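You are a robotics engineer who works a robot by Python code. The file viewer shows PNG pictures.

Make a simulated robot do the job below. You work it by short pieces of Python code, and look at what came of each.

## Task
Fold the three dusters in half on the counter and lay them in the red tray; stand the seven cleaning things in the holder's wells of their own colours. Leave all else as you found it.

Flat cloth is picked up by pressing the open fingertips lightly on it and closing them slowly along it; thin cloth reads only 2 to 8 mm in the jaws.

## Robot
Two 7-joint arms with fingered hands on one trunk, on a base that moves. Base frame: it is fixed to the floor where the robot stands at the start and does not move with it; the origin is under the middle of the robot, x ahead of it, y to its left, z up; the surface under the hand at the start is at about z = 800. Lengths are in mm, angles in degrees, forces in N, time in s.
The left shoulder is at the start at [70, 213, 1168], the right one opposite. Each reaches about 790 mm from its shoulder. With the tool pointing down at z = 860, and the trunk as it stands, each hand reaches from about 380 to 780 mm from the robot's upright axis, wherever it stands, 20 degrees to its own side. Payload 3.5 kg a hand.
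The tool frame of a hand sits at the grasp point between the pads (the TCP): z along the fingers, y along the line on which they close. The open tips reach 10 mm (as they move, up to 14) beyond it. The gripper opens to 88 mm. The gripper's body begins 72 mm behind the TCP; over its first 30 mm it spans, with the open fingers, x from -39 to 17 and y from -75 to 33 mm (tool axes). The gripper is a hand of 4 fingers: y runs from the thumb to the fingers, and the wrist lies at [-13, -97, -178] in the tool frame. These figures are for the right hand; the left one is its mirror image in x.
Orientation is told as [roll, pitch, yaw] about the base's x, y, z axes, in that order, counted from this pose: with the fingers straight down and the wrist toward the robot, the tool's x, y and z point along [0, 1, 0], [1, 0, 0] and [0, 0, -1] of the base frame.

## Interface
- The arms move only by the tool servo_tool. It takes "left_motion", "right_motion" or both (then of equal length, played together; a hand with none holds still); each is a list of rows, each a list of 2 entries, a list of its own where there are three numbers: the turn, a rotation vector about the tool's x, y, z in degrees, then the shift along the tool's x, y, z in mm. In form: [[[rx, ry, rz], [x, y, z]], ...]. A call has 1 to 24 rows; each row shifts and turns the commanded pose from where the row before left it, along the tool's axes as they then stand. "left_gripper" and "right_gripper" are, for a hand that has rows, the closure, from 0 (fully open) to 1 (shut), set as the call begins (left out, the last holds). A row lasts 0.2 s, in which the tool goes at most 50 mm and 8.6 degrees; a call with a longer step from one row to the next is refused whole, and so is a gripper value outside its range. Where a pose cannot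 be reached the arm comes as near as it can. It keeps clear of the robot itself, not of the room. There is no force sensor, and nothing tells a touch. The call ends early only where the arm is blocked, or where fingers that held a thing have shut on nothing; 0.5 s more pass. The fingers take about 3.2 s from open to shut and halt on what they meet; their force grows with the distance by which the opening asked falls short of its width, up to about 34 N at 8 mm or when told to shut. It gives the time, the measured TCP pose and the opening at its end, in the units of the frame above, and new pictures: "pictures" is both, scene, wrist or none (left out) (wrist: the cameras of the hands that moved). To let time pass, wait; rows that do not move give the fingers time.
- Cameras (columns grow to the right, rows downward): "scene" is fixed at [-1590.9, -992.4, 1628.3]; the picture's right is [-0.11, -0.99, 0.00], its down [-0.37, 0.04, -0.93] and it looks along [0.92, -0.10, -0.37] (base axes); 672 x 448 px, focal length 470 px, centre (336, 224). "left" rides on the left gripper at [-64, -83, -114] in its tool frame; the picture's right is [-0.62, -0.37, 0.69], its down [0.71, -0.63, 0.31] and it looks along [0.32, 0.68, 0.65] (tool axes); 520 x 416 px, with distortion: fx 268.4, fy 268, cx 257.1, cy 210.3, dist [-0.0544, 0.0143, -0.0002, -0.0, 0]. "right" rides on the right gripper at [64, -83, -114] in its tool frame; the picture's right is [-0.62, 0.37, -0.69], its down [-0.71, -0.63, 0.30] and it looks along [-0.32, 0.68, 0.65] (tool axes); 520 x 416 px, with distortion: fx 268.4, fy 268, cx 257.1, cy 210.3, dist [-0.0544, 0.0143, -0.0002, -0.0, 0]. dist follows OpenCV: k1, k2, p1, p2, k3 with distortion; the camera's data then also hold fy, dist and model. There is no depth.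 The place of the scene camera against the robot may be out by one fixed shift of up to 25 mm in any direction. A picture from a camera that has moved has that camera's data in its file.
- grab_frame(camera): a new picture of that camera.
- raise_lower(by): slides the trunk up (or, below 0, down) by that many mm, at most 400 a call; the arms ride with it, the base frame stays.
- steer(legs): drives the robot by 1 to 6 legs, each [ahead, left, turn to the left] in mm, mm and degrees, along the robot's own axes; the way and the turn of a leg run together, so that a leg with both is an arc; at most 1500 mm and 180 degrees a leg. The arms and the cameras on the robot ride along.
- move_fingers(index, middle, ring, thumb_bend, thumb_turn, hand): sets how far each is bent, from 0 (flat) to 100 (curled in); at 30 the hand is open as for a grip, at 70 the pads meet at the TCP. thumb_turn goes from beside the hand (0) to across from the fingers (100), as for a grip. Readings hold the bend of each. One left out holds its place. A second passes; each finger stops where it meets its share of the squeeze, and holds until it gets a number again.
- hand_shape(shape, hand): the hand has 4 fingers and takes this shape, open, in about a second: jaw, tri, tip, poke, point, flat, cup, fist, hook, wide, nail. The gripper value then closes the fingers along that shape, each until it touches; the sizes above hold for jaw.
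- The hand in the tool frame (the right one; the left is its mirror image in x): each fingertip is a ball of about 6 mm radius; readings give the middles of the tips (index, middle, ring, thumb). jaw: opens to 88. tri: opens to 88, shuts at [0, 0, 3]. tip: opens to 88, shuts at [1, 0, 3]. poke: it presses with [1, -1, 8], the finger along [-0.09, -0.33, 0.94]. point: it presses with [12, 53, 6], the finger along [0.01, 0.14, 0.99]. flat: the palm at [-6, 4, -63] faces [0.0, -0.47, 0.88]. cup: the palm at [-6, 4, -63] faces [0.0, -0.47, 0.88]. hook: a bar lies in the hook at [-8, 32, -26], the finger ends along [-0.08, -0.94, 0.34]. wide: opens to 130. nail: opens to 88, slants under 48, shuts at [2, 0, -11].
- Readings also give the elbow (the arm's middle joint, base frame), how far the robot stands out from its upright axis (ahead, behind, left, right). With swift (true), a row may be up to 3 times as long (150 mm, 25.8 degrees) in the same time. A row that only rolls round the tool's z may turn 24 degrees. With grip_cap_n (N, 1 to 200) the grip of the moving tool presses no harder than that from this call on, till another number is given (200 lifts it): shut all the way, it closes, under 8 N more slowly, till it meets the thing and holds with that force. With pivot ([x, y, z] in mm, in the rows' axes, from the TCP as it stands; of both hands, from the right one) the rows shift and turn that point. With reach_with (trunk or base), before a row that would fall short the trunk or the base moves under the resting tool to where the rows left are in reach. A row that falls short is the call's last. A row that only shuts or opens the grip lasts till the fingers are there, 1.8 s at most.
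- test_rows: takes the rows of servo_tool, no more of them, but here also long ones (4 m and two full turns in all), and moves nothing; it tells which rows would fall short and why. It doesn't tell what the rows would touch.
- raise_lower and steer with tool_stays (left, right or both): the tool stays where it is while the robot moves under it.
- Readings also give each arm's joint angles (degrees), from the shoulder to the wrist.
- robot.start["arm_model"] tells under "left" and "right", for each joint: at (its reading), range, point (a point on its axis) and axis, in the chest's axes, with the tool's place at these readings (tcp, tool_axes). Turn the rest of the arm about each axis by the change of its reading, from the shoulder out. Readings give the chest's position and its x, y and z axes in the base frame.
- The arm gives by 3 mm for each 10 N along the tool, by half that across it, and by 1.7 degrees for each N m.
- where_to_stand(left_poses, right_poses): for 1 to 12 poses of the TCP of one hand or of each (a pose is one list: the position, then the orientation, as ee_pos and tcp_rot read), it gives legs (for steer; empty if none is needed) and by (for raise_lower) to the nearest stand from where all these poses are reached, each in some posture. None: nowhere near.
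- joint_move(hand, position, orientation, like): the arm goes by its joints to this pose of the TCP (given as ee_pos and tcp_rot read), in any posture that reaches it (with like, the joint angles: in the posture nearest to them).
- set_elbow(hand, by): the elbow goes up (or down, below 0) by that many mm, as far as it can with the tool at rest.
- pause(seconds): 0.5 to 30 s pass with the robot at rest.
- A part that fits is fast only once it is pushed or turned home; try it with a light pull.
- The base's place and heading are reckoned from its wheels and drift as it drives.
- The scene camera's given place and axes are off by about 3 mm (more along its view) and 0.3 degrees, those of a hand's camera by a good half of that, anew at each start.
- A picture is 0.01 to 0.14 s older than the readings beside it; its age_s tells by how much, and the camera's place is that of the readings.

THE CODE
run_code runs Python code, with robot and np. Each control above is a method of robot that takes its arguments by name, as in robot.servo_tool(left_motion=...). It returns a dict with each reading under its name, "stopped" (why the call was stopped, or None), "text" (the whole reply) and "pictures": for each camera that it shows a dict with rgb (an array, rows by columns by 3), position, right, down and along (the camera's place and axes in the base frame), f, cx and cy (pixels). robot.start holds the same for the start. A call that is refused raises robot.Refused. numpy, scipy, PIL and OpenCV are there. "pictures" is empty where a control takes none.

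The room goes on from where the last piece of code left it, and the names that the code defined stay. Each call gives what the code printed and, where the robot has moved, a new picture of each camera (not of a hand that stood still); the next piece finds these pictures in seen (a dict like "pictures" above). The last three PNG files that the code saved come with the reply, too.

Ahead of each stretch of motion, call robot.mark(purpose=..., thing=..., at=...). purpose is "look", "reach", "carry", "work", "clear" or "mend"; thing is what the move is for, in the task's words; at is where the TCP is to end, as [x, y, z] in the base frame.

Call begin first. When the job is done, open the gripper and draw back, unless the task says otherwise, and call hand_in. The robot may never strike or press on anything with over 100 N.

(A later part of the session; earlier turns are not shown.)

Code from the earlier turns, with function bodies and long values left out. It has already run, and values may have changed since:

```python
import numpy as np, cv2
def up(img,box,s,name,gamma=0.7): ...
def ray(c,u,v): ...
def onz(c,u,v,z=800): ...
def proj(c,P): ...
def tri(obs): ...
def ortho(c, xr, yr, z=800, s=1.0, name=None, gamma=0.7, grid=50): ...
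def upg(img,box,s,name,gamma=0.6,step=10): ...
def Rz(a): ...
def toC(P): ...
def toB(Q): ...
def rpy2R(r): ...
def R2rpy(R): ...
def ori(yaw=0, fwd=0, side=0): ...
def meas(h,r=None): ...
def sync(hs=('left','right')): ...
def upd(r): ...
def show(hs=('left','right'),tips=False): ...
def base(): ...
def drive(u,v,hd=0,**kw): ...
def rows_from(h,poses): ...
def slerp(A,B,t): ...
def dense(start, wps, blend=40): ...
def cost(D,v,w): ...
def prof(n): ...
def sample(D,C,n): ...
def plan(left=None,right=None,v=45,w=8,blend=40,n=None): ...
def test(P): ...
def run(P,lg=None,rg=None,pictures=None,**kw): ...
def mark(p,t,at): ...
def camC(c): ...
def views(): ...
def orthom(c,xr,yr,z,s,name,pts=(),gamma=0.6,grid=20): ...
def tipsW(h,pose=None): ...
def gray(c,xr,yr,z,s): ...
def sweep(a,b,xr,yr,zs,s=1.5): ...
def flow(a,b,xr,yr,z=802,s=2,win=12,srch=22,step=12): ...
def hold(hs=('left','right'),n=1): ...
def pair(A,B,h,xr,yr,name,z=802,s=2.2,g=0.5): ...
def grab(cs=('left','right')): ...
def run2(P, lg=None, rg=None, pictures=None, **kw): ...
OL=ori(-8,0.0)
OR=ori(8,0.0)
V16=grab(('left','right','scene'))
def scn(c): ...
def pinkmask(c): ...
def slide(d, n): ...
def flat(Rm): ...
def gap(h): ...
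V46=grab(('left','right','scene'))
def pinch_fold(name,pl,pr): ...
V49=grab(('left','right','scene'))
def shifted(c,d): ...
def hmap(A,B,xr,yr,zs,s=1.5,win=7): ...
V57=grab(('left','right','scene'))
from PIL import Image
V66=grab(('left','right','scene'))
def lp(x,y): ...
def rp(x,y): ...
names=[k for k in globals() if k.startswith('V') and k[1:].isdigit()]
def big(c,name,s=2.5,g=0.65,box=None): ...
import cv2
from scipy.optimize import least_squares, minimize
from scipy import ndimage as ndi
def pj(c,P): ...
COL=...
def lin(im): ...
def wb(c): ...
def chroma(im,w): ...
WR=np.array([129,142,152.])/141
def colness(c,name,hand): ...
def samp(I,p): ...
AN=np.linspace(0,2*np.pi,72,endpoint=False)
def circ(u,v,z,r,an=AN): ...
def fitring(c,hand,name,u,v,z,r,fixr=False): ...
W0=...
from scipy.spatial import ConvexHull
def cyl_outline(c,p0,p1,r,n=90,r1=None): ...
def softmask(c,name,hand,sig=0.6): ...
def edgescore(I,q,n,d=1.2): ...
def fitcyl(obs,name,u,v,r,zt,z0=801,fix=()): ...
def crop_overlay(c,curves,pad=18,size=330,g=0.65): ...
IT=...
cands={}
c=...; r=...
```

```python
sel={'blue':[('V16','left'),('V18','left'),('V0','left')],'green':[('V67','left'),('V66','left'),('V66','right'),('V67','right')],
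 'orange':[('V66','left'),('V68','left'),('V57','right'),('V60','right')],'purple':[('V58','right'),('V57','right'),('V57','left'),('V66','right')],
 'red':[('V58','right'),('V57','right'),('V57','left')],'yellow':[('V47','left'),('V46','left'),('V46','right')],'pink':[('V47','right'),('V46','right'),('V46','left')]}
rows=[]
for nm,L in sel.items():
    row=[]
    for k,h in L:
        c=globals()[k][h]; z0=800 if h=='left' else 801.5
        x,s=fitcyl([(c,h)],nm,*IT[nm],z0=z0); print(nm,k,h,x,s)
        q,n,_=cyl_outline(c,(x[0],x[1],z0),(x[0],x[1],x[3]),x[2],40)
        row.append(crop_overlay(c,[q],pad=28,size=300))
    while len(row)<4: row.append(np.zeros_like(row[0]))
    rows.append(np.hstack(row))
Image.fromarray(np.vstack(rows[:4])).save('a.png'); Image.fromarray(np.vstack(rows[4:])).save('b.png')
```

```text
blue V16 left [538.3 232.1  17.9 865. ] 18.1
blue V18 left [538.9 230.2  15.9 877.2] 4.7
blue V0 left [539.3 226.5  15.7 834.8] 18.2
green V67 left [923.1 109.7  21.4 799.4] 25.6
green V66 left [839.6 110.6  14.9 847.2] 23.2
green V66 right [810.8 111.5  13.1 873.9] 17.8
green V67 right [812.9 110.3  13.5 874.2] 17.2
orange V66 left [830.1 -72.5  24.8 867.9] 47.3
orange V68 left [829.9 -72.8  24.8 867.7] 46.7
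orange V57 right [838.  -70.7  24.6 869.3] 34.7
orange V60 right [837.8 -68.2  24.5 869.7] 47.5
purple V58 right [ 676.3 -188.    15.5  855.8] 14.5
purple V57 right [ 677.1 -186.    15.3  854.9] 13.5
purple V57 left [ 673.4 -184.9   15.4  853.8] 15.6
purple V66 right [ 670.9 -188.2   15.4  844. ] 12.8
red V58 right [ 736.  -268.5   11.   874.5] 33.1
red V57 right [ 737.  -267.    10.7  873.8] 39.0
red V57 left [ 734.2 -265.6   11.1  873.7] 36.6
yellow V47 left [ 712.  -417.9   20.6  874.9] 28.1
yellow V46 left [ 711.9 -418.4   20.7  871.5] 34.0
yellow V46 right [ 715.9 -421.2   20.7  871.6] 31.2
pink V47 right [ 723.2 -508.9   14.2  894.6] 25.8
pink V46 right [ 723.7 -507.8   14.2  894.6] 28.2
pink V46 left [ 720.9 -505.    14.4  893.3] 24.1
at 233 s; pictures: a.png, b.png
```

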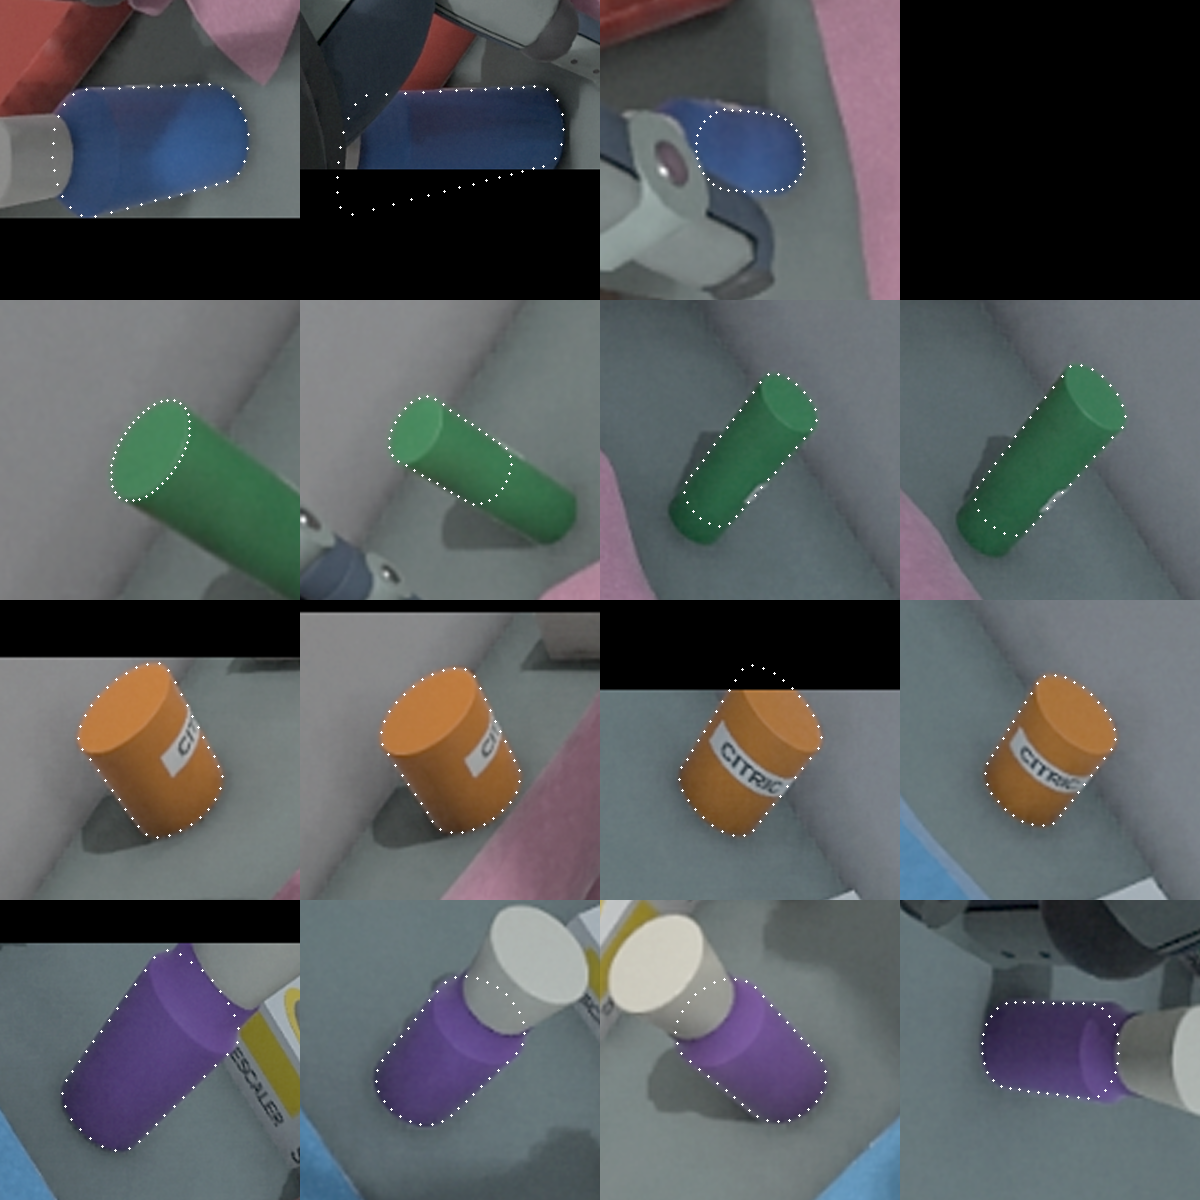

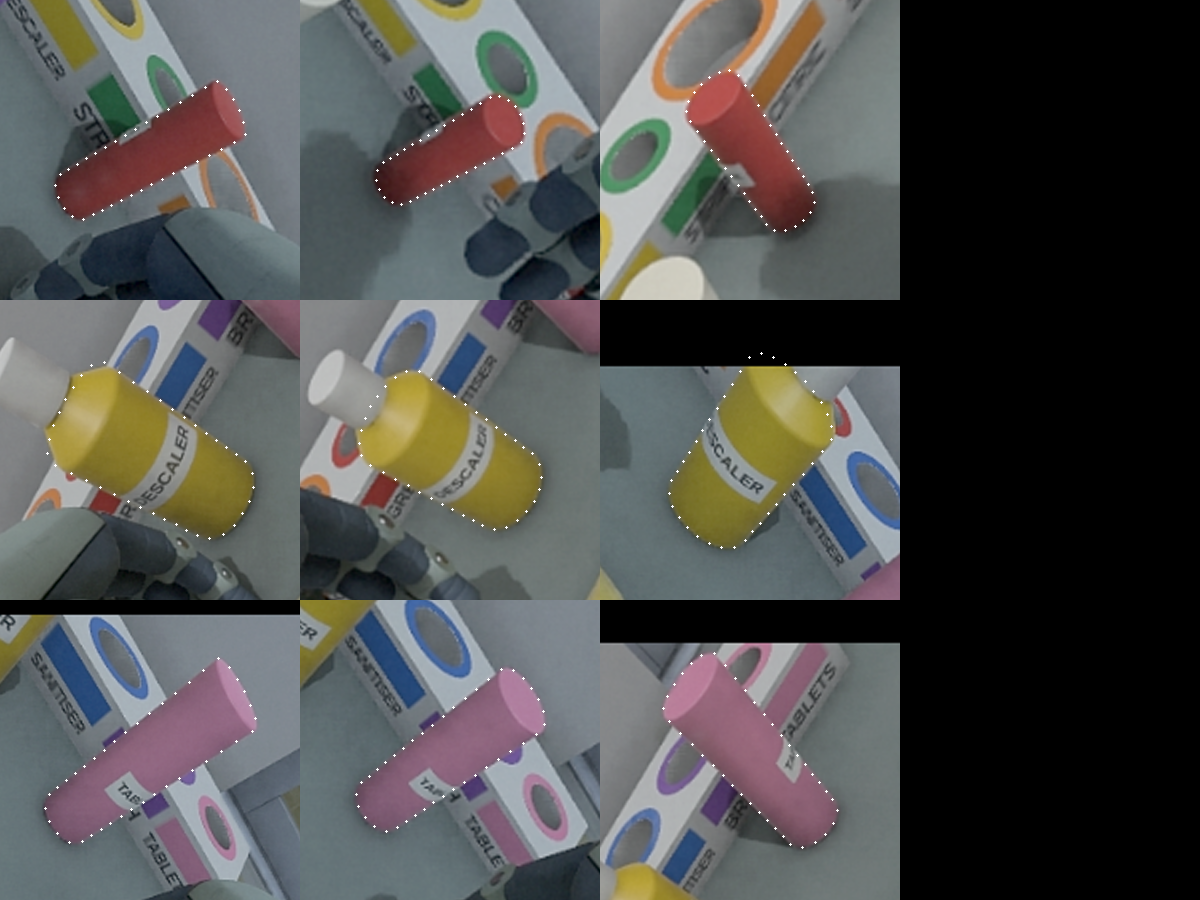

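```python
def softmask(c,name,hand,sig=0.6):
    I=colness(c,name,hand); g=np.asarray(c['rgb'],float).mean(-1)
    t=np.array(COL[name],float); lev=np.linalg.norm(chroma(t,WR))/(t.mean()+8)
    return ndi.gaussian_filter(np.clip(I/(g+8)/lev,0,0.9)*50,sig)
IT['green']=(792,106,12,885)
row=[]
for nm,L in (('green',sel['green']+[('V29','left'),('V26','left')]),('red',sel['red']),('pink',sel['pink']),('orange',sel['orange'][:2])):
  for k,h in L:
    c=globals()[k][h]; z0=800 if h=='left' else 801.5
    x,s=fitcyl([(c,h)],nm,*IT[nm],z0=z0); print(nm,k,h,x,s)
    if nm=='green':
        q,n,_=cyl_outline(c,(x[0],x[1],z0),(x[0],x[1],x[3]),x[2],40); row.append(crop_overlay(c,[q],pad=20,size=250))
Image.fromarray(np.hstack(row)).save('a.png')
def zon(c,px,py,u,v):
    zs=np.arange(800,960,0.25); q=pj(c,np.stack([np.full_like(zs,u),np.full_like(zs,v),zs],1))
    d=np.linalg.norm(q-[px,py],axis=1); i=d.argmin(); return zs[i],round(d[i],1)
print('purple top',zon(V57['right'],449/2.5-.3,289/2.5-.3,677.1,-186))
print('yellow top',zon(V49['left'],752/2.5-.3,415/2.5-.3,712,-418.4))
def draw(c,cyls,pad=10,size=420):
    cur=[]
    for (u,v,z,r) in cyls: cur.append(pj(c,circ(u,v,z,r,AN[::3])))
    return crop_overlay(c,cur,pad,size)
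ims=[draw(V57['right'],[(677.1,-186,801.5,15.3),(677.1,-186,853,15.3),(677.1,-186,862,11),(677.1,-186,902,14.5)]),
 draw(V46['left'],[(711.9,-418.4,800,20.5),(711.9,-418.4,869,20.5),(711.9,-418.4,882,10),(711.9,-418.4,903,10)]),
 draw(V16['left'],[(538.3,232.1,800,17.5),(538.3,232.1,868,17.5),(538.3,232.1,880,9),(538.3,232.1,900,9)])]
Image.fromarray(np.hstack(ims)).save('b.png')
```

```text
green V67 left [791.4 107.1  12.3 883.8] 26.6
green V66 left [791.6 106.7  12.2 883.6] 28.0
green V66 right [795.4 105.1  12.3 884.9] 27.8
green V67 right [795.2 103.7  12.3 885. ] 26.9
green V29 left [797.8 102.5  12.2 883.2] 25.1
green V26 left [797.9 102.4  12.1 883.3] 25.4
red V58 right [ 735.7 -268.4   10.8  874.6] 24.7
red V57 right [ 736.2 -266.8   10.5  874.7] 27.9
red V57 left [ 733.5 -265.2   10.8  873.9] 22.5
pink V47 right [ 722.7 -508.9   14.1  894.8] 25.5
pink V46 right [ 723.6 -507.9   14.1  894.7] 27.2
pink V46 left [ 720.6 -504.9   14.3  893.7] 22.4
orange V66 left [829.7 -72.4  24.6 868.2] 23.3
orange V68 left [829.6 -72.7  24.6 868.2] 23.2
purple top (np.float64(892.75), np.float64(0.5))
yellow top (np.float64(900.5), np.float64(0.5))
at 233 s; pictures: a.png, b.png
```

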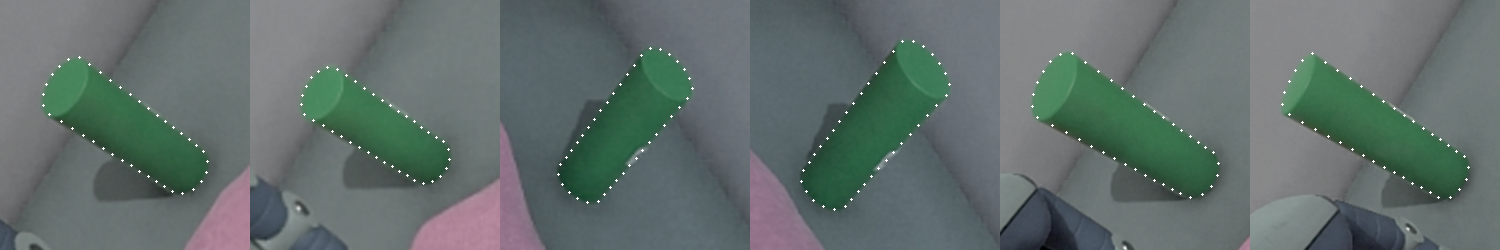

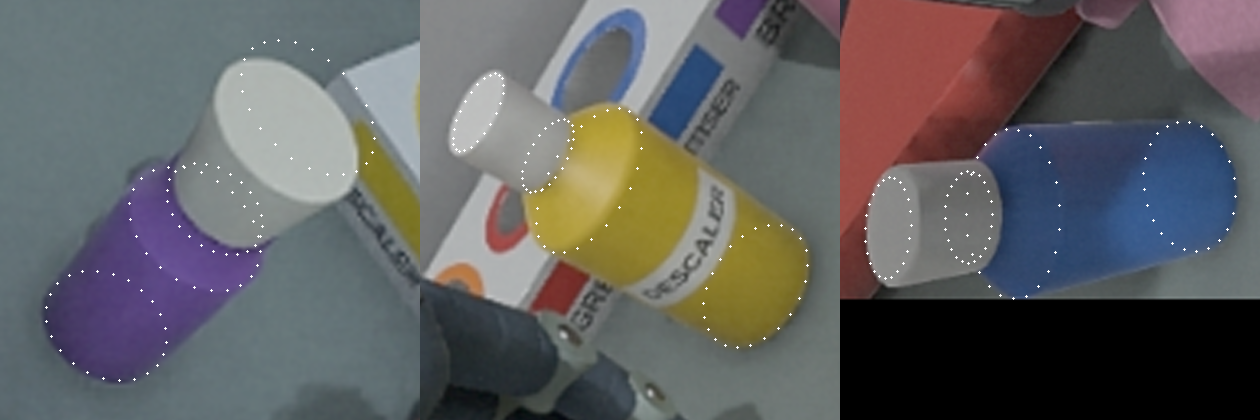

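```python
S=scn(V66['scene'])
print('leg R',np.round(onz(S,237.5,403,0)),'leg L',np.round(onz(S,86,365,0)))
im=(255*(V66['scene']['rgb']/255)**0.6).astype(np.uint8)
s=3; im=cv2.resize(im[80:448,0:300],None,fx=s,fy=s,interpolation=cv2.INTER_CUBIC)
def dot(P,col,t=''):
    q=np.array(proj(S,np.array(P,float))).ravel(); x,y=int((q[0]+.5)*s),int((q[1]-80+.5)*s)
    cv2.circle(im,(x,y),3,col,-1); cv2.putText(im,t,(x+4,y),0,0.4,col,1)
for du in (0,100,200,300):
    for z in (0,200,400,600,800,1000): dot((65.6+du,67.2,z),(255,255,0),f'{du},{z}' if du in(0,200) else '')
Image.fromarray(im).save('a.png')
print(r['text'][:1500])
```

```text
leg R [ 471. -591.   -0.] leg L [501. 317.   0.]
Traceback (most recent call last):
  File "code97", line 11, in <module>
    print(r['text'][:1500])
          ~^^^^^^^^
TypeError: 'int' object is not subscriptable
at 233 s; pictures: a.png
```

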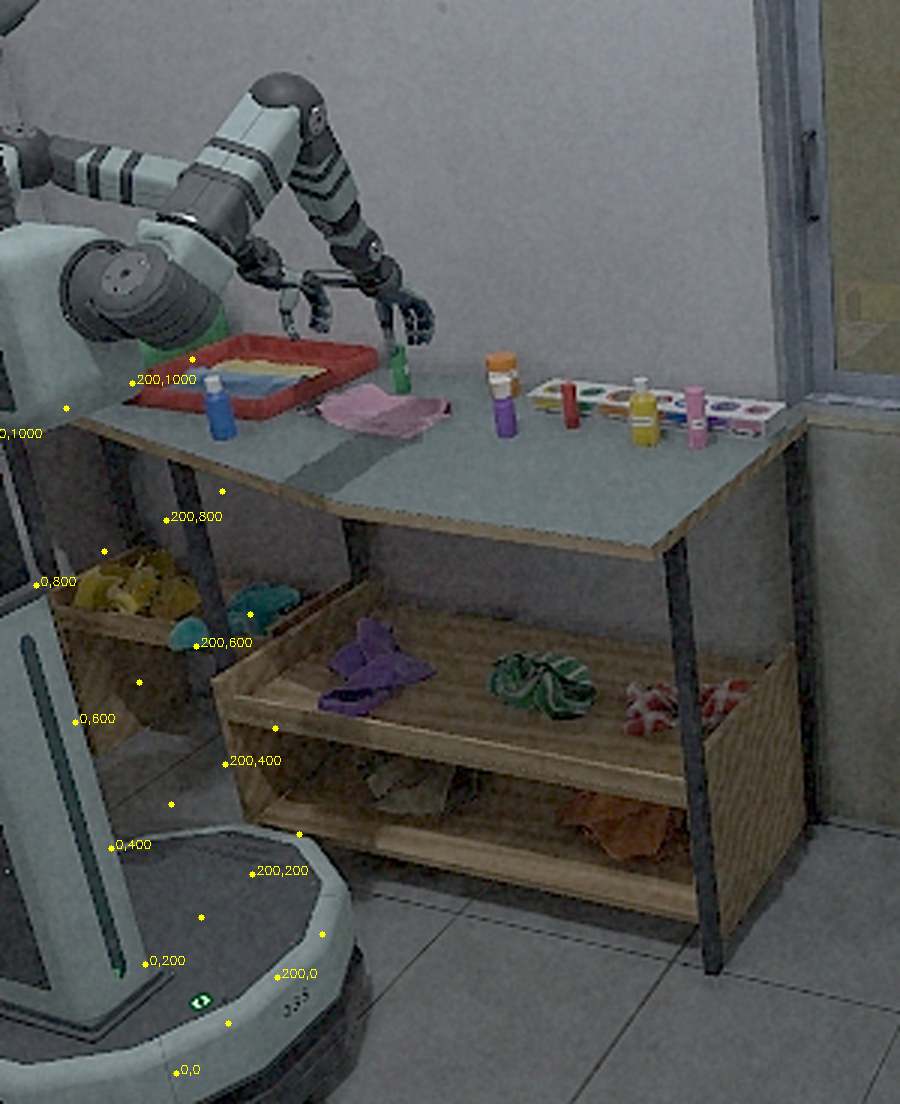

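```python
OR0=ori(0)
P=plan(right=[((600,250,950),ori(3)),((541,232,928),OR0)],v=40,blend=40)
t=test(P)
mark('reach','blue cleaning bottle',(541,232,861))
rr=robot.hand_shape(shape='tri',hand='right'); print(rr['text'][:900])
```

```text
6 rows: every row is in reach
right fingertips at the last pose, as now bent (base frame): [[614.0, 1.0, 925.0], [609.0, -12.0, 925.0], [604.0, -25.0, 928.0], [564.0, 17.0, 925.0]]
t: 233.6
left_ee_pos: [838.7, 156.6, 954.9]
left_tcp_rot: [0.0, -0.2, -30.7]
left_width: 39.6
left_shape: jaw
left_bend: [52.0, 52.0, 52.0, 53.0, 100.0]
left_fingertips: [[-4.5, 25.6, 3.3], [8.7, 25.6, 3.0], [22.7, 26.2, -0.8], [0.2, -26.1, 2.0]]
left_joint angles: [112.7, 24.7, 60.8, 94.6, 51.2, 14.1, -28.7]
left_elbow: [686.9, 449.0, 1265.0]
right_ee_pos: [769.6, -9.8, 955.2]
right_tcp_rot: [-0.2, 0.1, -15.0]
right_width: 82.2
right_shape: tri
right_bend: [31.0, 31.0, 94.0, 33.0, 98.0]
right_fingertips: [[6.8, 48.5, 2.6], [-7.5, 48.5, 3.3], [-20.3, -5.3, -45.1], [0.3, -49.7, 1.8]]
right_joint angles: [131.7, -2.3, 21.5, 95.7, 16.5, 0.8, -2.3]
right_elbow: [465.9, -4.1, 1345.9]
trunk travel left (down, up): [-734.0, 106.0]
robot x, y, heading: [255.9, 291.8, -22.9]
stands out: [650.0, 260.0, 390.0, 270.0]
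chest position: [262.0, 290.5, 1170.2]
chest axes: [[0.9196, -0.3928, -0.0039], [0
at 234 s; pictures: scene, right
```

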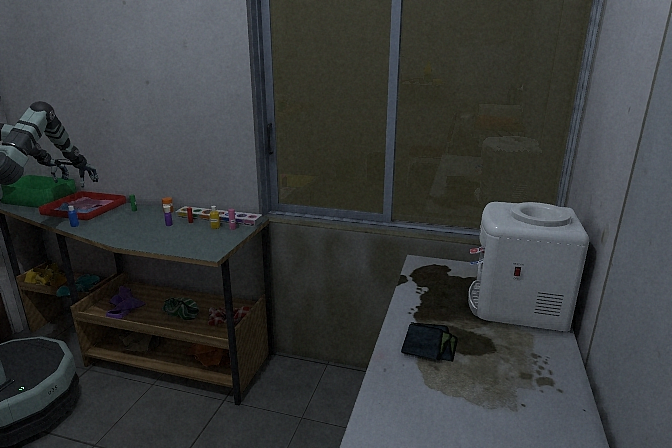

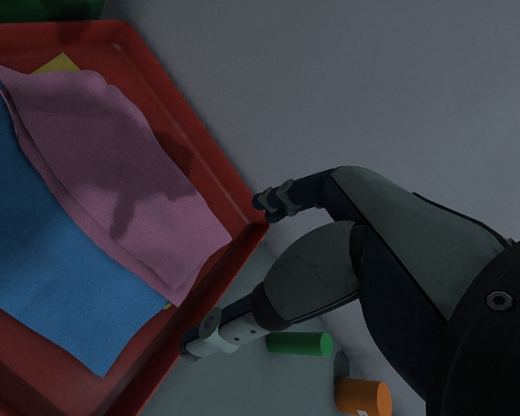

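```python
P=plan(right=[((600,250,950),ori(3)),((541,232,928),OR0)],v=40,blend=40)
r=run2(P,rg=0.34)
show(tips=True)
V72=grab(('right',))
IT['blue']=(541,232,17.5,868)
c=V72['right']
x,s=fitcyl([(c,'right')],'blue',*IT['blue'],z0=801.5,fix=('zt',)); print(x,s)
q,n,_=cyl_outline(c,(x[0],x[1],801.5),(x[0],x[1],x[3]),x[2],40)
Image.fromarray(crop_overlay(c,[q,pj(c,circ(x[0],x[1],899.5,10.5,AN[::3]))],pad=40,size=800)).save('a.png')
```

```text
left pos [715.  465.5 955. ] rpy [ 0.  -0.2 -8.2] err [ 0.  -1.5  0. ] w 39.6 bend [52.0, 52.0, 52.0, 53.0, 100.0] q [112.  25.  61.  94.  51.  14. -29.]
   tips [[-4.5, 25.6, 3.3], [8.7, 25.6, 3.0], [22.7, 26.2, -0.8], [0.2, -26.1, 2.0]]
right pos [541.1 231.2 928.6] rpy [ 0.2 -0.2  0.2] err [ 0.1 -0.8  0.6] w 58.2 bend [43.0, 43.0, 95.0, 44.0, 99.0] q [142.   0.  23. 139.  25.  30.  19.]
   tips [[7.1, 34.7, 2.3], [-7.5, 34.9, 3.2], [-21.2, -6.3, -45.8], [-0.3, -36.6, 2.8]]
[532.5 236.2  17.7 868. ] 16.7
at 235 s; pictures: scene, right, a.png
```

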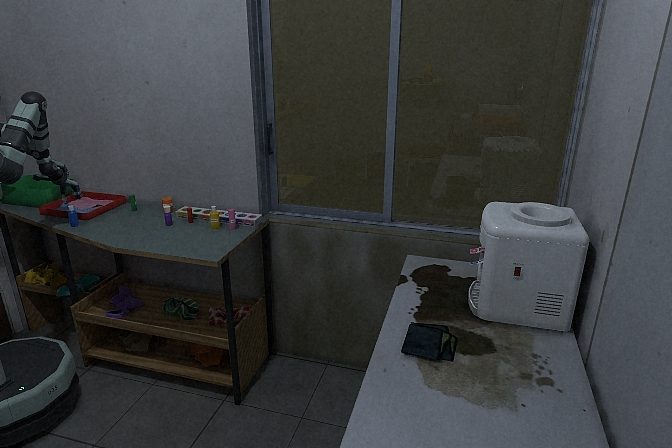

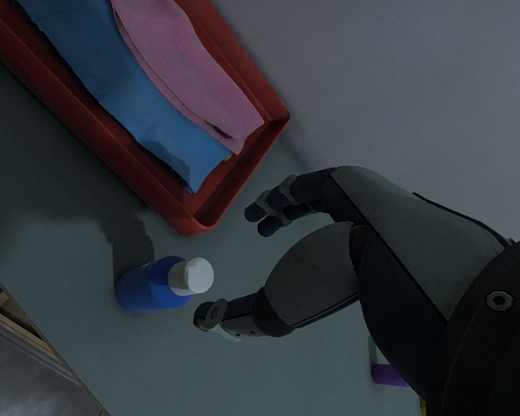

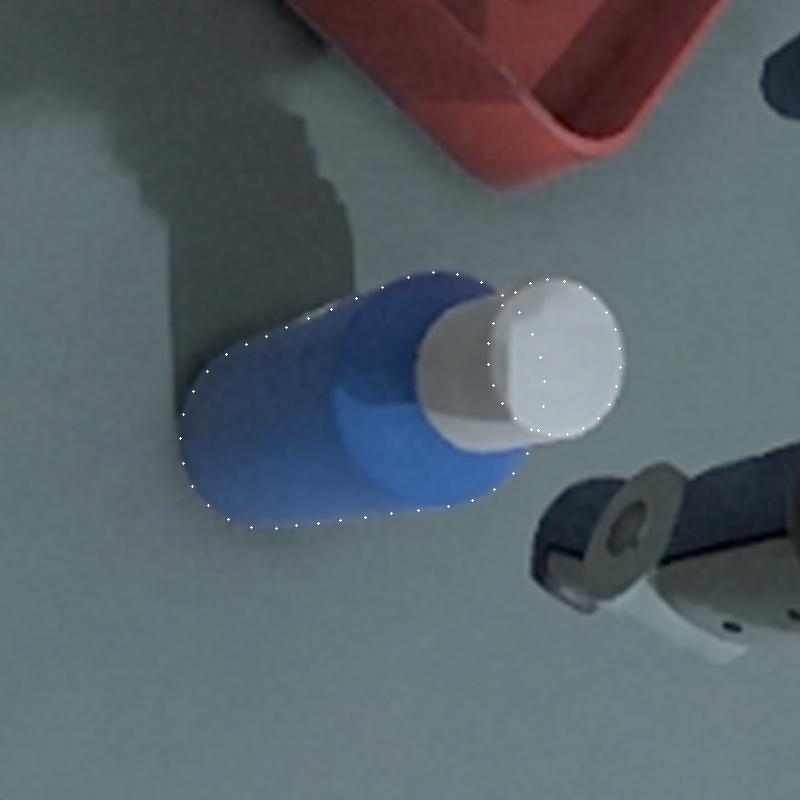

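```python
def tipsoverlay(c,h,size=700):
    T=np.array(tipsW(h)); cur=[]
    for p in T[[0,1,3]]:
        d=p-c['position']; d/=np.linalg.norm(d); e1=np.cross(d,[0,0,1.]); e1/=np.linalg.norm(e1); e2=np.cross(d,e1)
        cur.append(pj(c,p+6*(np.outer(np.cos(AN[::3]),e1)+np.outer(np.sin(AN[::3]),e2))))
    return crop_overlay(c,cur,pad=15,size=size,g=0.5)
Image.fromarray(tipsoverlay(V72['right'],'right')).save('b.png')
P=plan(right=[((533.5,236,908),OR0),((533.3,236.2,861),OR0)],v=20,blend=10)
r=run2(P,pictures='wrist'); show()
V73=grab(('right',)); c=V73['right']
x,s=fitcyl([(c,'right')],'blue',532.5,236.2,17.6,868,z0=801.5,fix=('zt','r')); print(x,s)
q,n,_=cyl_outline(c,(x[0],x[1],801.5),(x[0],x[1],x[3]),x[2],40)
Image.fromarray(crop_overlay(c,[q,pj(c,circ(x[0],x[1],899.5,10.5,AN[::3]))],pad=40,size=800)).save('a.png')
```

```text
left pos [714.7 465.6 955. ] rpy [ 0.  -0.2 -8.2] err [-0.3 -1.4  0. ] w 39.6 bend [52.0, 52.0, 52.0, 53.0, 100.0] q [113.  25.  61.  94.  51.  14. -29.]
right pos [533.4 234.9 861.5] rpy [ 0.  -0.1  0.1] err [ 0.1 -1.3  0.5] w 58.2 bend [43.0, 43.0, 95.0, 44.0, 99.0] q [128.  -6.  20. 134.  27.  41.  24.]
[532.6 235.3  17.6 868. ] 17.1
at 237 s; pictures: scene, right, b.png, a.png
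```

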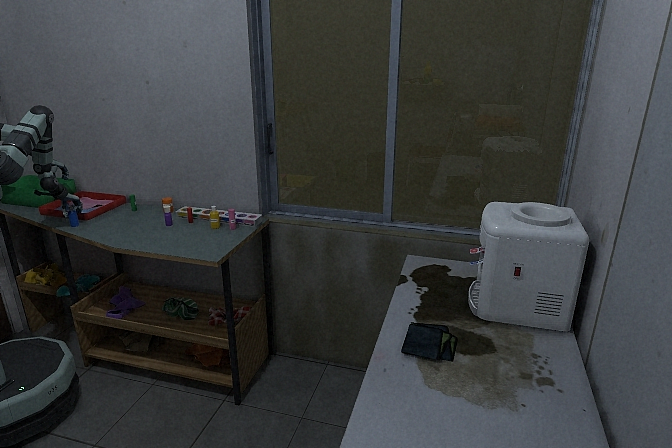

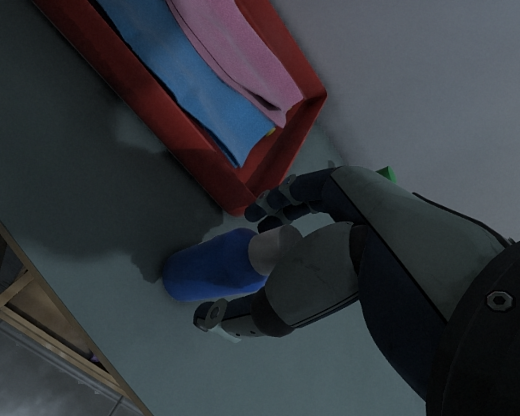

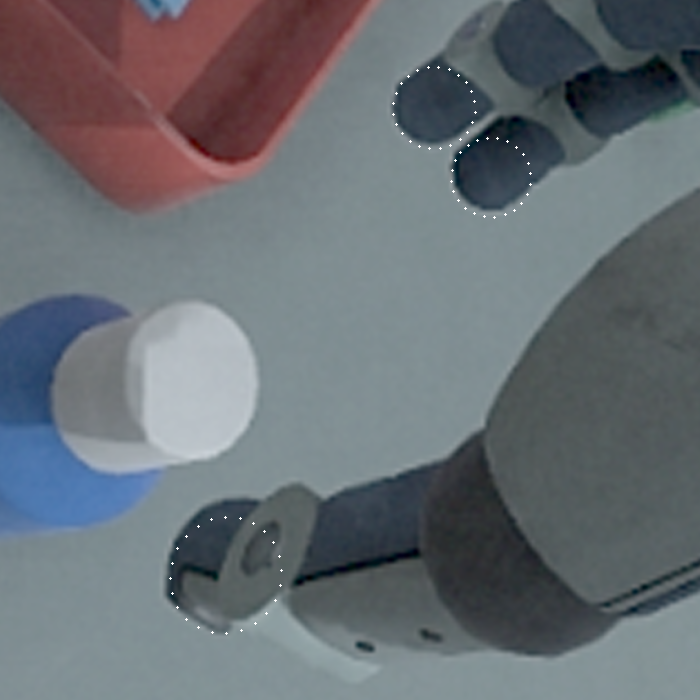

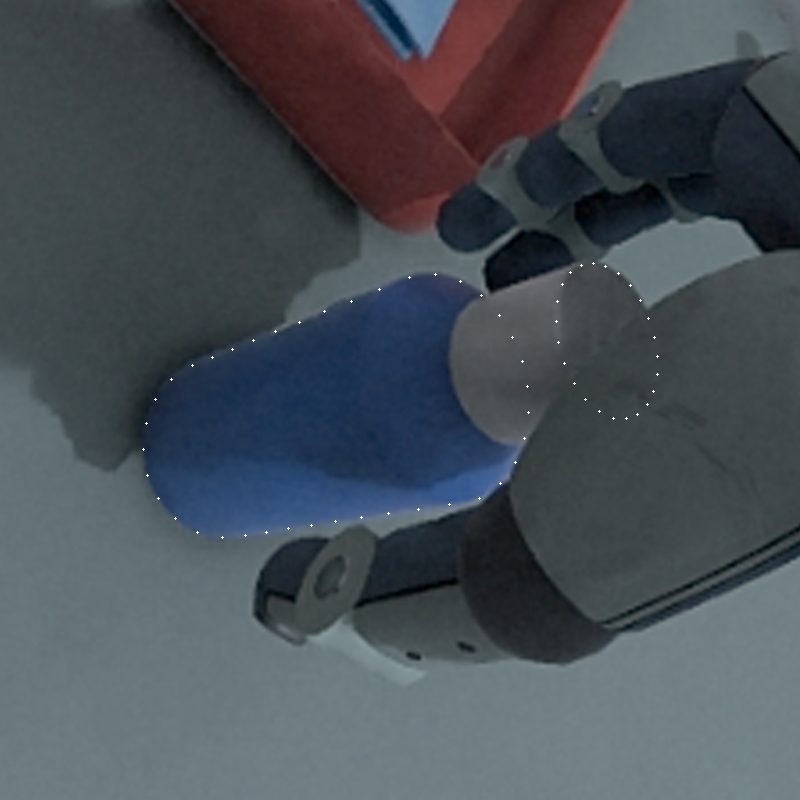

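```python
r=run2(hold(('right',),4),rg=1.0,grip_cap_n=12); show(tips=True)
print(r['text'][:200])
V74=grab(('right',))
mark('carry','blue cleaning bottle',(814,-439,865))
P=plan(right=[((533.3,236.2,900),OR0)],v=14)
r=run2(P); show(tips=True)
V75=grab(('right',))
Image.fromarray(np.hstack([upg(V74['right']['rgb'],(130,170,330,370),4,'x.png',0.55,20),upg(V75['right']['rgb'],(130,170,330,370),4,'x.png',0.55,20)])).save('a.png')
```

```text
left pos [714.9 465.5 955. ] rpy [ 0.  -0.2 -8.2] err [-0.1 -1.5  0. ] w 39.6 bend [52.0, 52.0, 52.0, 53.0, 100.0] q [113.  25.  61.  94.  51.  14. -29.]
   tips [[-4.5, 25.6, 3.3], [8.7, 25.6, 3.0], [22.7, 26.2, -0.8], [0.2, -26.1, 2.0]]
right pos [533.5 235.  861.5] rpy [ 0.  -0.1  0.1] err [ 0.2 -1.2  0.5] w 28.8 bend [58.0, 59.0, 99.0, 55.0, 100.0] q [128.  -6.  20. 134.  27.  41.  24.]
   tips [[6.7, 18.7, 3.2], [-7.2, 19.2, 3.0], [-20.7, -6.4, -51.8], [0.4, -23.1, 2.0]]
t: 239.1
left_ee_pos: [838.6, 156.5, 955.0]
left_tcp_rot: [0.0, -0.2, -30.7]
left_width: 39.6
left_shape: jaw
left_bend: [52.0, 52.0, 52.0, 53.0, 100.0]
left_fingertips: [[-4.5, 25.6, 3.3], [8.7, 25.6
left pos [715.2 465.6 954.8] rpy [ 0.  -0.2 -8.2] err [ 0.2 -1.4 -0.2] w 39.6 bend [52.0, 52.0, 52.0, 53.0, 100.0] q [113.  25.  61.  94.  51.  14. -29.]
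   tips [[-4.5, 25.6, 3.3], [8.7, 25.6, 3.0], [22.7, 26.2, -0.8], [0.2, -26.1, 2.0]]
right pos [533.1 235.2 900.5] rpy [ 0.1 -0.1  0.2] err [-0.2 -1.   0.5] w 28.8 bend [58.0, 59.0, 100.0, 55.0, 100.0] q [137.  -4.  23. 138.  26.  35.  23.]
   tips [[6.7, 18.7, 3.2], [-7.2, 19.2, 3.0], [-20.6, -4.0, -54.7], [2.2, -22.8, 2.0]]
at 240 s; pictures: scene, right, x.png, a.png
```

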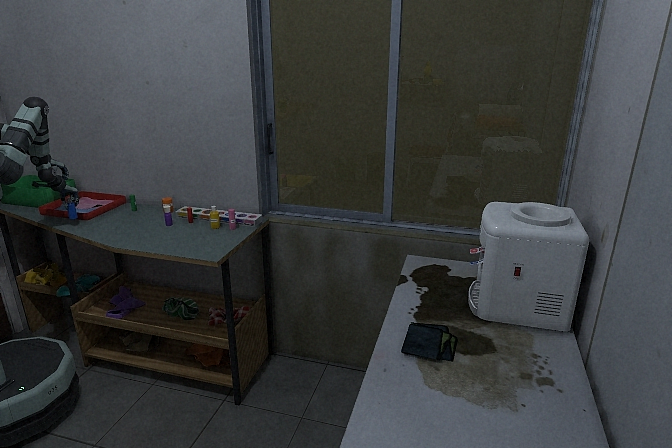

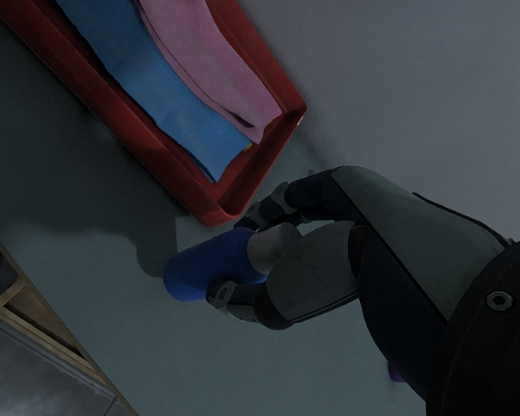

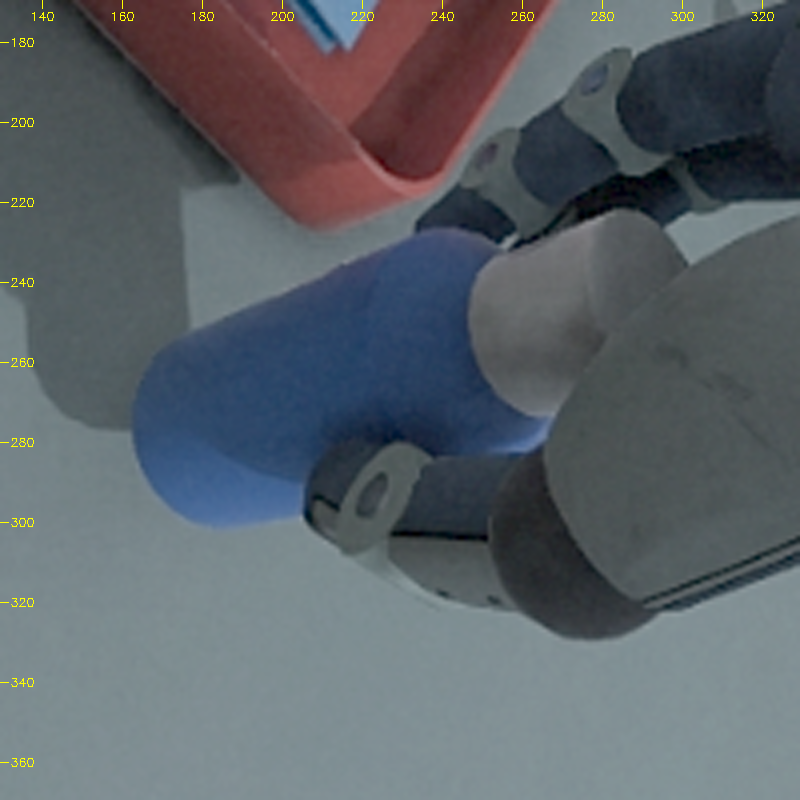

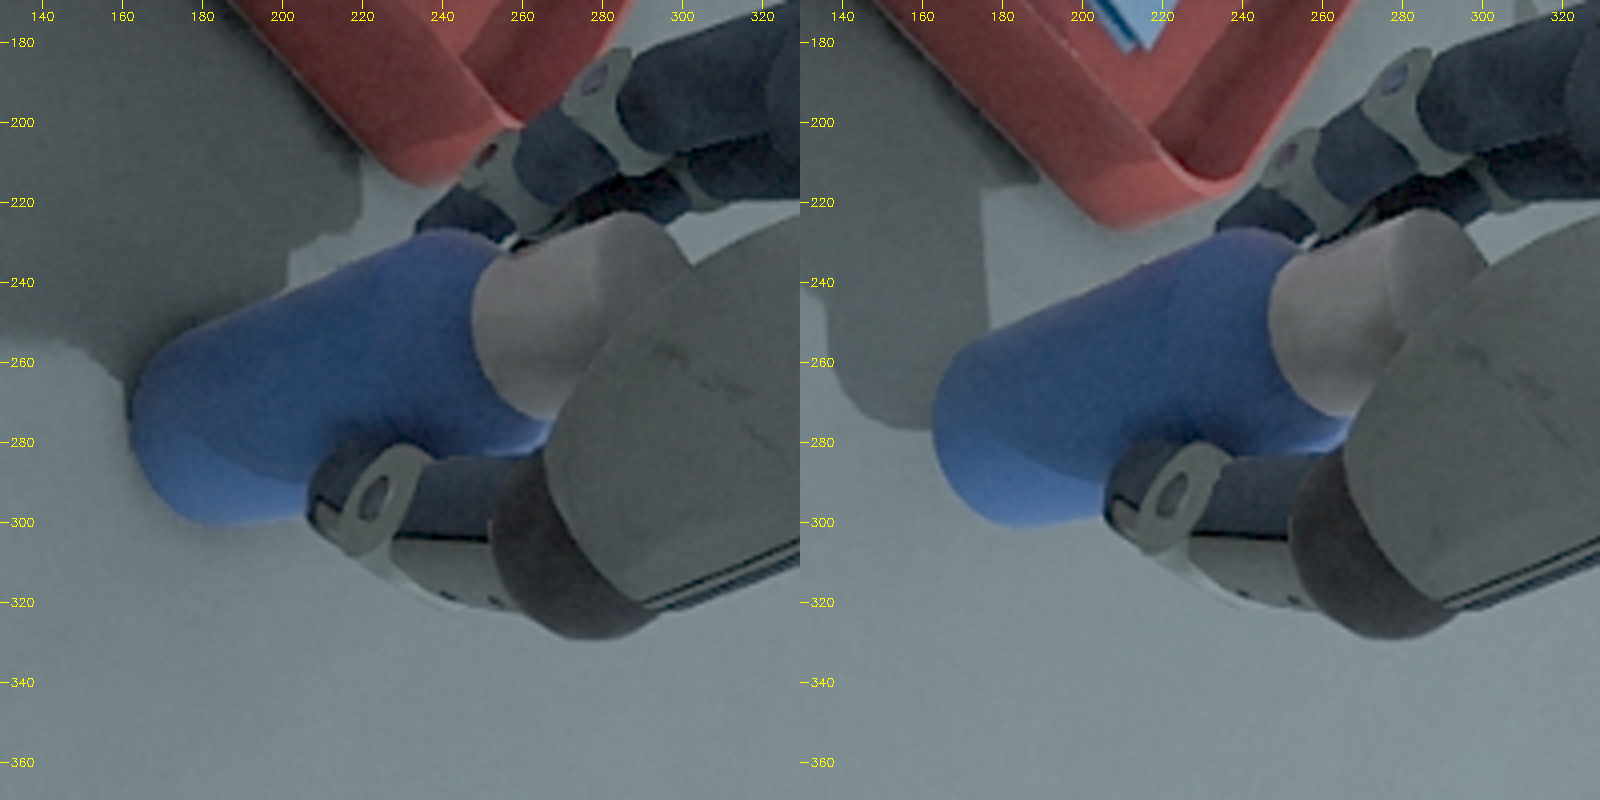

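```python
S=scn(V66['scene']); print('shelf foot',np.round(onz(S,231,388,0)),np.round(onz(S,150,371,0)))
P=plan(right=[((545,236,955),ori(2)),((690,240,985),OR)],v=40,blend=45)
t=test(P)
r=run2(P)
mark('reach','green cleaning tube',(792,106,873))
rr=robot.hand_shape(shape='tri',hand='left')
r=drive(118,-8,0)
print(base()); show(tips=True)
V76=grab(('left','right','scene'))
c=V76['left']
x,s=fitcyl([(c,'left')],'green',792,106,12.2,883.6,z0=800); print(x,s)
q,n,_=cyl_outline(c,(x[0],x[1],800),(x[0],x[1],x[3]),x[2],40)
Image.fromarray(crop_overlay(c,[q],pad=40,size=600)).save('a.png')
```

```text
shelf foot [ 556. -512.    0.] [554. -42.   0.]
7 rows: every row is in reach
right fingertips at the last pose, as now bent (base frame): [[749.0, -41.0, 982.0], [746.0, -55.0, 982.0], [720.0, -63.0, 1040.0], [707.0, -37.0, 983.0]]
base [122.4   3.   -0.5]
(np.float64(122.38338198008941), np.float64(2.9593605923455), -0.5)
left pos [708.3 104.7 954.6] rpy [-0.1 -0.2 -7.8] err [0. 0. 0.] w 82.4 bend [31.0, 30.0, 95.0, 33.0, 98.0] q [113.  25.  61.  94.  51.  14. -29.]
   tips [[-6.6, 47.4, 3.0], [7.4, 49.9, 3.3], [20.9, -5.7, -45.9], [0.0, -49.8, 0.7]]
right pos [ 685.3 -122.   985.7] rpy [ 0.  -0.2  8.5] err [0. 0. 0.] w 28.0 bend [58.0, 59.0, 100.0, 55.0, 100.0] q [140.   6.  19. 106.  15.   2.  -8.]
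   tips [[8.4, 19.4, 3.0], [-7.7, 18.4, 2.8], [-21.0, -2.9, -54.3], [2.2, -22.8, 2.0]]
[792.2 108.5  12.  884.9] 26.2
at 246 s; pictures: scene, right, left, a.png
```

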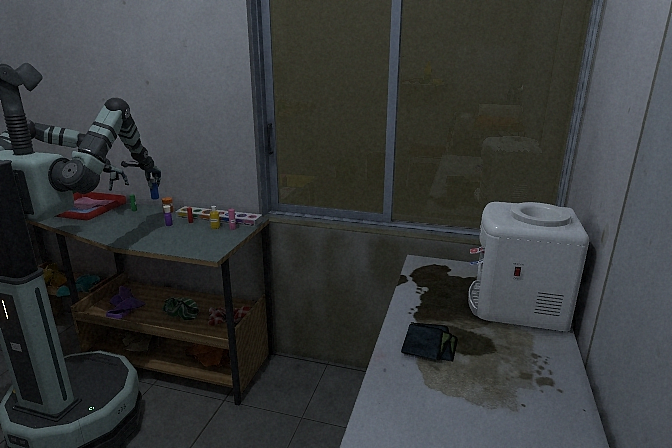

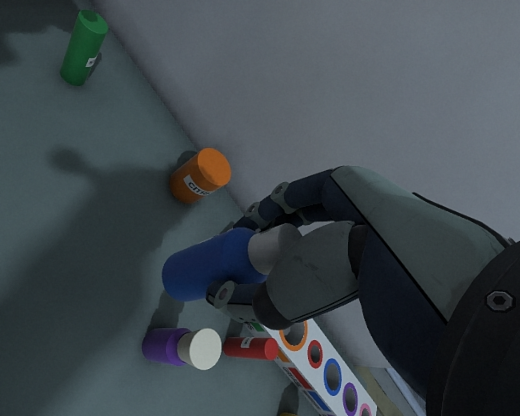

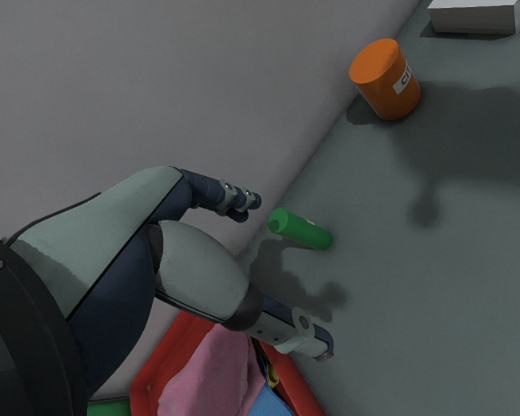

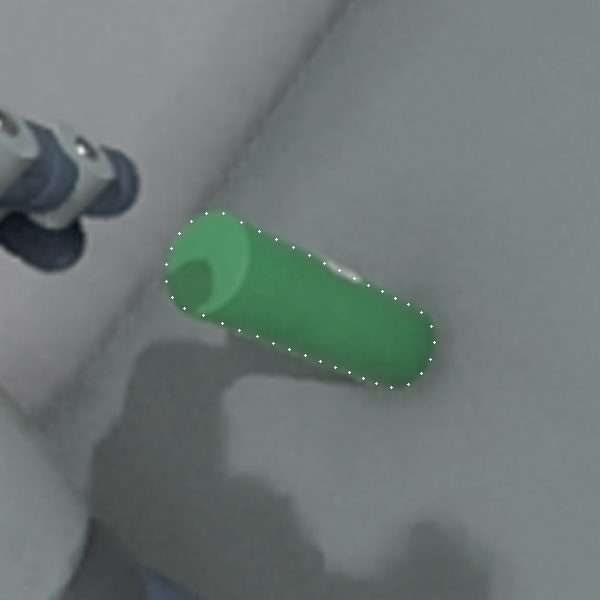

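```python
DIM={'green':(12.1,83.5),'red':(10.6,73.5),'pink':(14.1,93.5),'orange':(24.5,68),'purple':(15.3,53.5),'yellow':(20.5,69.5),'blue':(17.6,66.5)}
Z0={'left':800.0,'right':801.5}
def locate(c,h,nm,u,v,show_=True):
    r_,H=DIM[nm]
    x,s=fitcyl([(c,h)],nm,u,v,r_,Z0[h]+H,z0=Z0[h],fix=('zt','r'))
    q,n,_=cyl_outline(c,(x[0],x[1],Z0[h]),(x[0],x[1],x[3]),x[2],40)
    print('locate',nm,x[:2],s)
    return x[:2],crop_overlay(c,[q],pad=30,size=600)
P=plan(left=[((790,108.5,915),OL),((792.8,108.5,900),OL),((792.8,108.5,873),OL)],v=25,blend=12)
t=test(P)
r=run2(P,lg=0.48); show(tips=True)
V77=grab(('left',))
p,im=locate(V77['left'],'left','green',792,108.5)
Image.fromarray(np.hstack([im,tipsoverlay(V77['left'],'left',600)])).save('a.png')
```

```text
7 rows: every row is in reach
left fingertips at the last pose, as now bent (base frame): [[812.0, -235.0, 870.0], [821.0, -224.0, 870.0], [779.0, -183.0, 919.0], [731.0, -179.0, 872.0]]
left pos [793.4 106.3 873.3] rpy [ 0.1 -0.1 -7.8] err [ 0.6 -2.2  0.3] w 45.2 bend [50.0, 49.0, 95.0, 50.0, 100.0] q [ 98.  13.  54.  63.  37.   5. -42.]
   tips [[-6.7, 28.2, 3.2], [7.0, 28.7, 3.0], [20.9, -5.7, -45.9], [-0.1, -28.1, 3.7]]
right pos [ 685.2 -124.9  985.4] rpy [ 0.1 -0.2  8.5] err [-0.  -2.8 -0.3] w 27.8 bend [58.0, 58.0, 100.0, 55.0, 100.0] q [140.   6.  19. 106.  15.   2.  -8.]
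   tips [[8.4, 19.4, 3.0], [-7.7, 18.4, 2.8], [-21.0, -2.9, -54.3], [0.0, -23.5, 1.7]]
locate green [793.1 109. ] 18.8
at 247 s; pictures: scene, left, a.png
```

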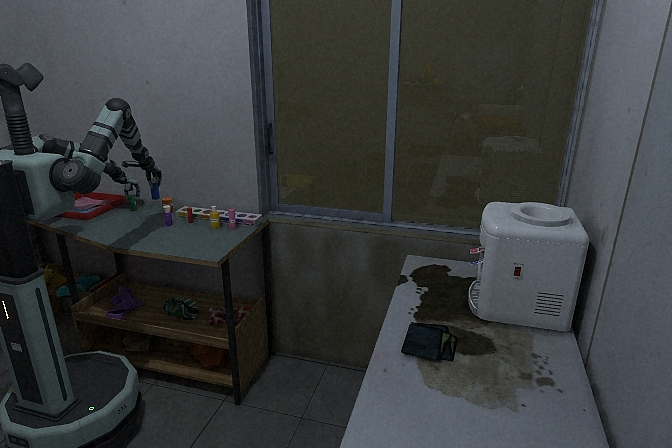

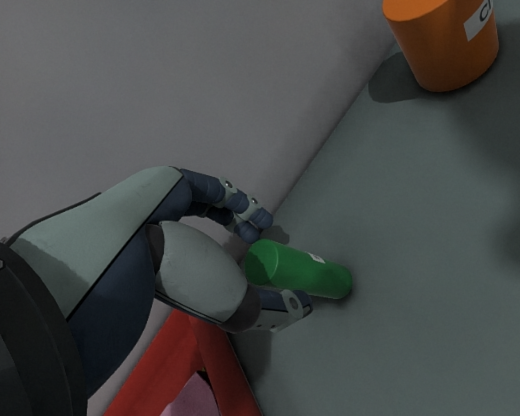

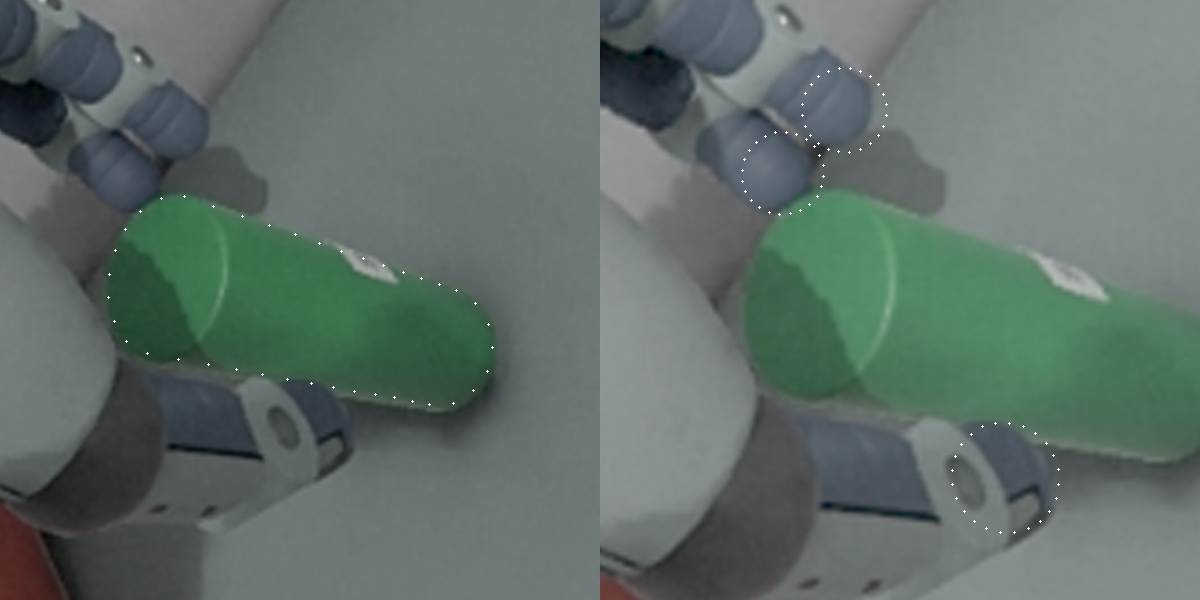

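```python
r=run2(slide({'left':(-1,1.2,0)},1),lg=1.0,grip_cap_n=12)
r=run2(hold(('left',),3)); show(tips=True)
V78=grab(('left',))
G={'right':861.5-801.5,'left':meas('left')[0][2]-800}
mark('carry','green cleaning tube',(814,-256,876))
P=plan(left=[((792,109.5,915),OL)],v=16)
r=run2(P); show(tips=True)
V79=grab(('left',))
Image.fromarray(np.hstack([upg(V78['left']['rgb'],(200,170,400,370),4,'a.png',0.55,20),upg(V79['left']['rgb'],(200,170,400,370),4,'a.png',0.55,20)])).save('a.png')
print(G)
```

```text
left pos [792.  108.7 873.3] rpy [ 0.  -0.2 -7.8] err [ 0.2 -1.   0.3] w 19.4 bend [63.0, 61.0, 100.0, 60.0, 100.0] q [ 99.  14.  54.  63.  37.   6. -41.]
   tips [[-7.0, 14.4, 3.0], [7.2, 15.4, 3.9], [20.8, -5.7, -52.6], [0.2, -17.3, 2.5]]
right pos [ 685.2 -124.8  985.3] rpy [ 0.1 -0.2  8.5] err [-0.1 -2.7 -0.4] w 28.4 bend [59.0, 59.0, 100.0, 55.0, 100.0] q [140.   6.  19. 106.  15.   2.  -8.]
   tips [[7.1, 19.5, 3.4], [-7.7, 18.4, 2.8], [-21.0, -2.9, -54.3], [0.0, -23.5, 1.7]]
left pos [793.  107.6 915.6] rpy [ 0.  -0.2 -7.8] err [ 1.  -1.9  0.6] w 19.6 bend [63.0, 62.0, 100.0, 60.0, 100.0] q [103.  15.  57.  65.  42.   4. -42.]
   tips [[-7.0, 14.4, 3.0], [8.7, 14.7, 2.6], [21.1, -4.0, -54.8], [0.2, -17.3, 2.5]]
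right pos [ 685.2 -124.9  985.3] rpy [ 0.1 -0.2  8.5] err [-0.  -2.8 -0.4] w 27.6 bend [59.0, 58.0, 100.0, 57.0, 100.0] q [140.   6.  19. 106.  15.   2.  -8.]
   tips [[7.1, 19.5, 3.4], [-7.0, 19.1, 3.8], [-21.0, -2.9, -54.3], [-0.8, -22.2, 1.8]]
{'right': 60.0, 'left': np.float64(73.29999999999995)}
at 251 s; pictures: scene, left, a.png
```

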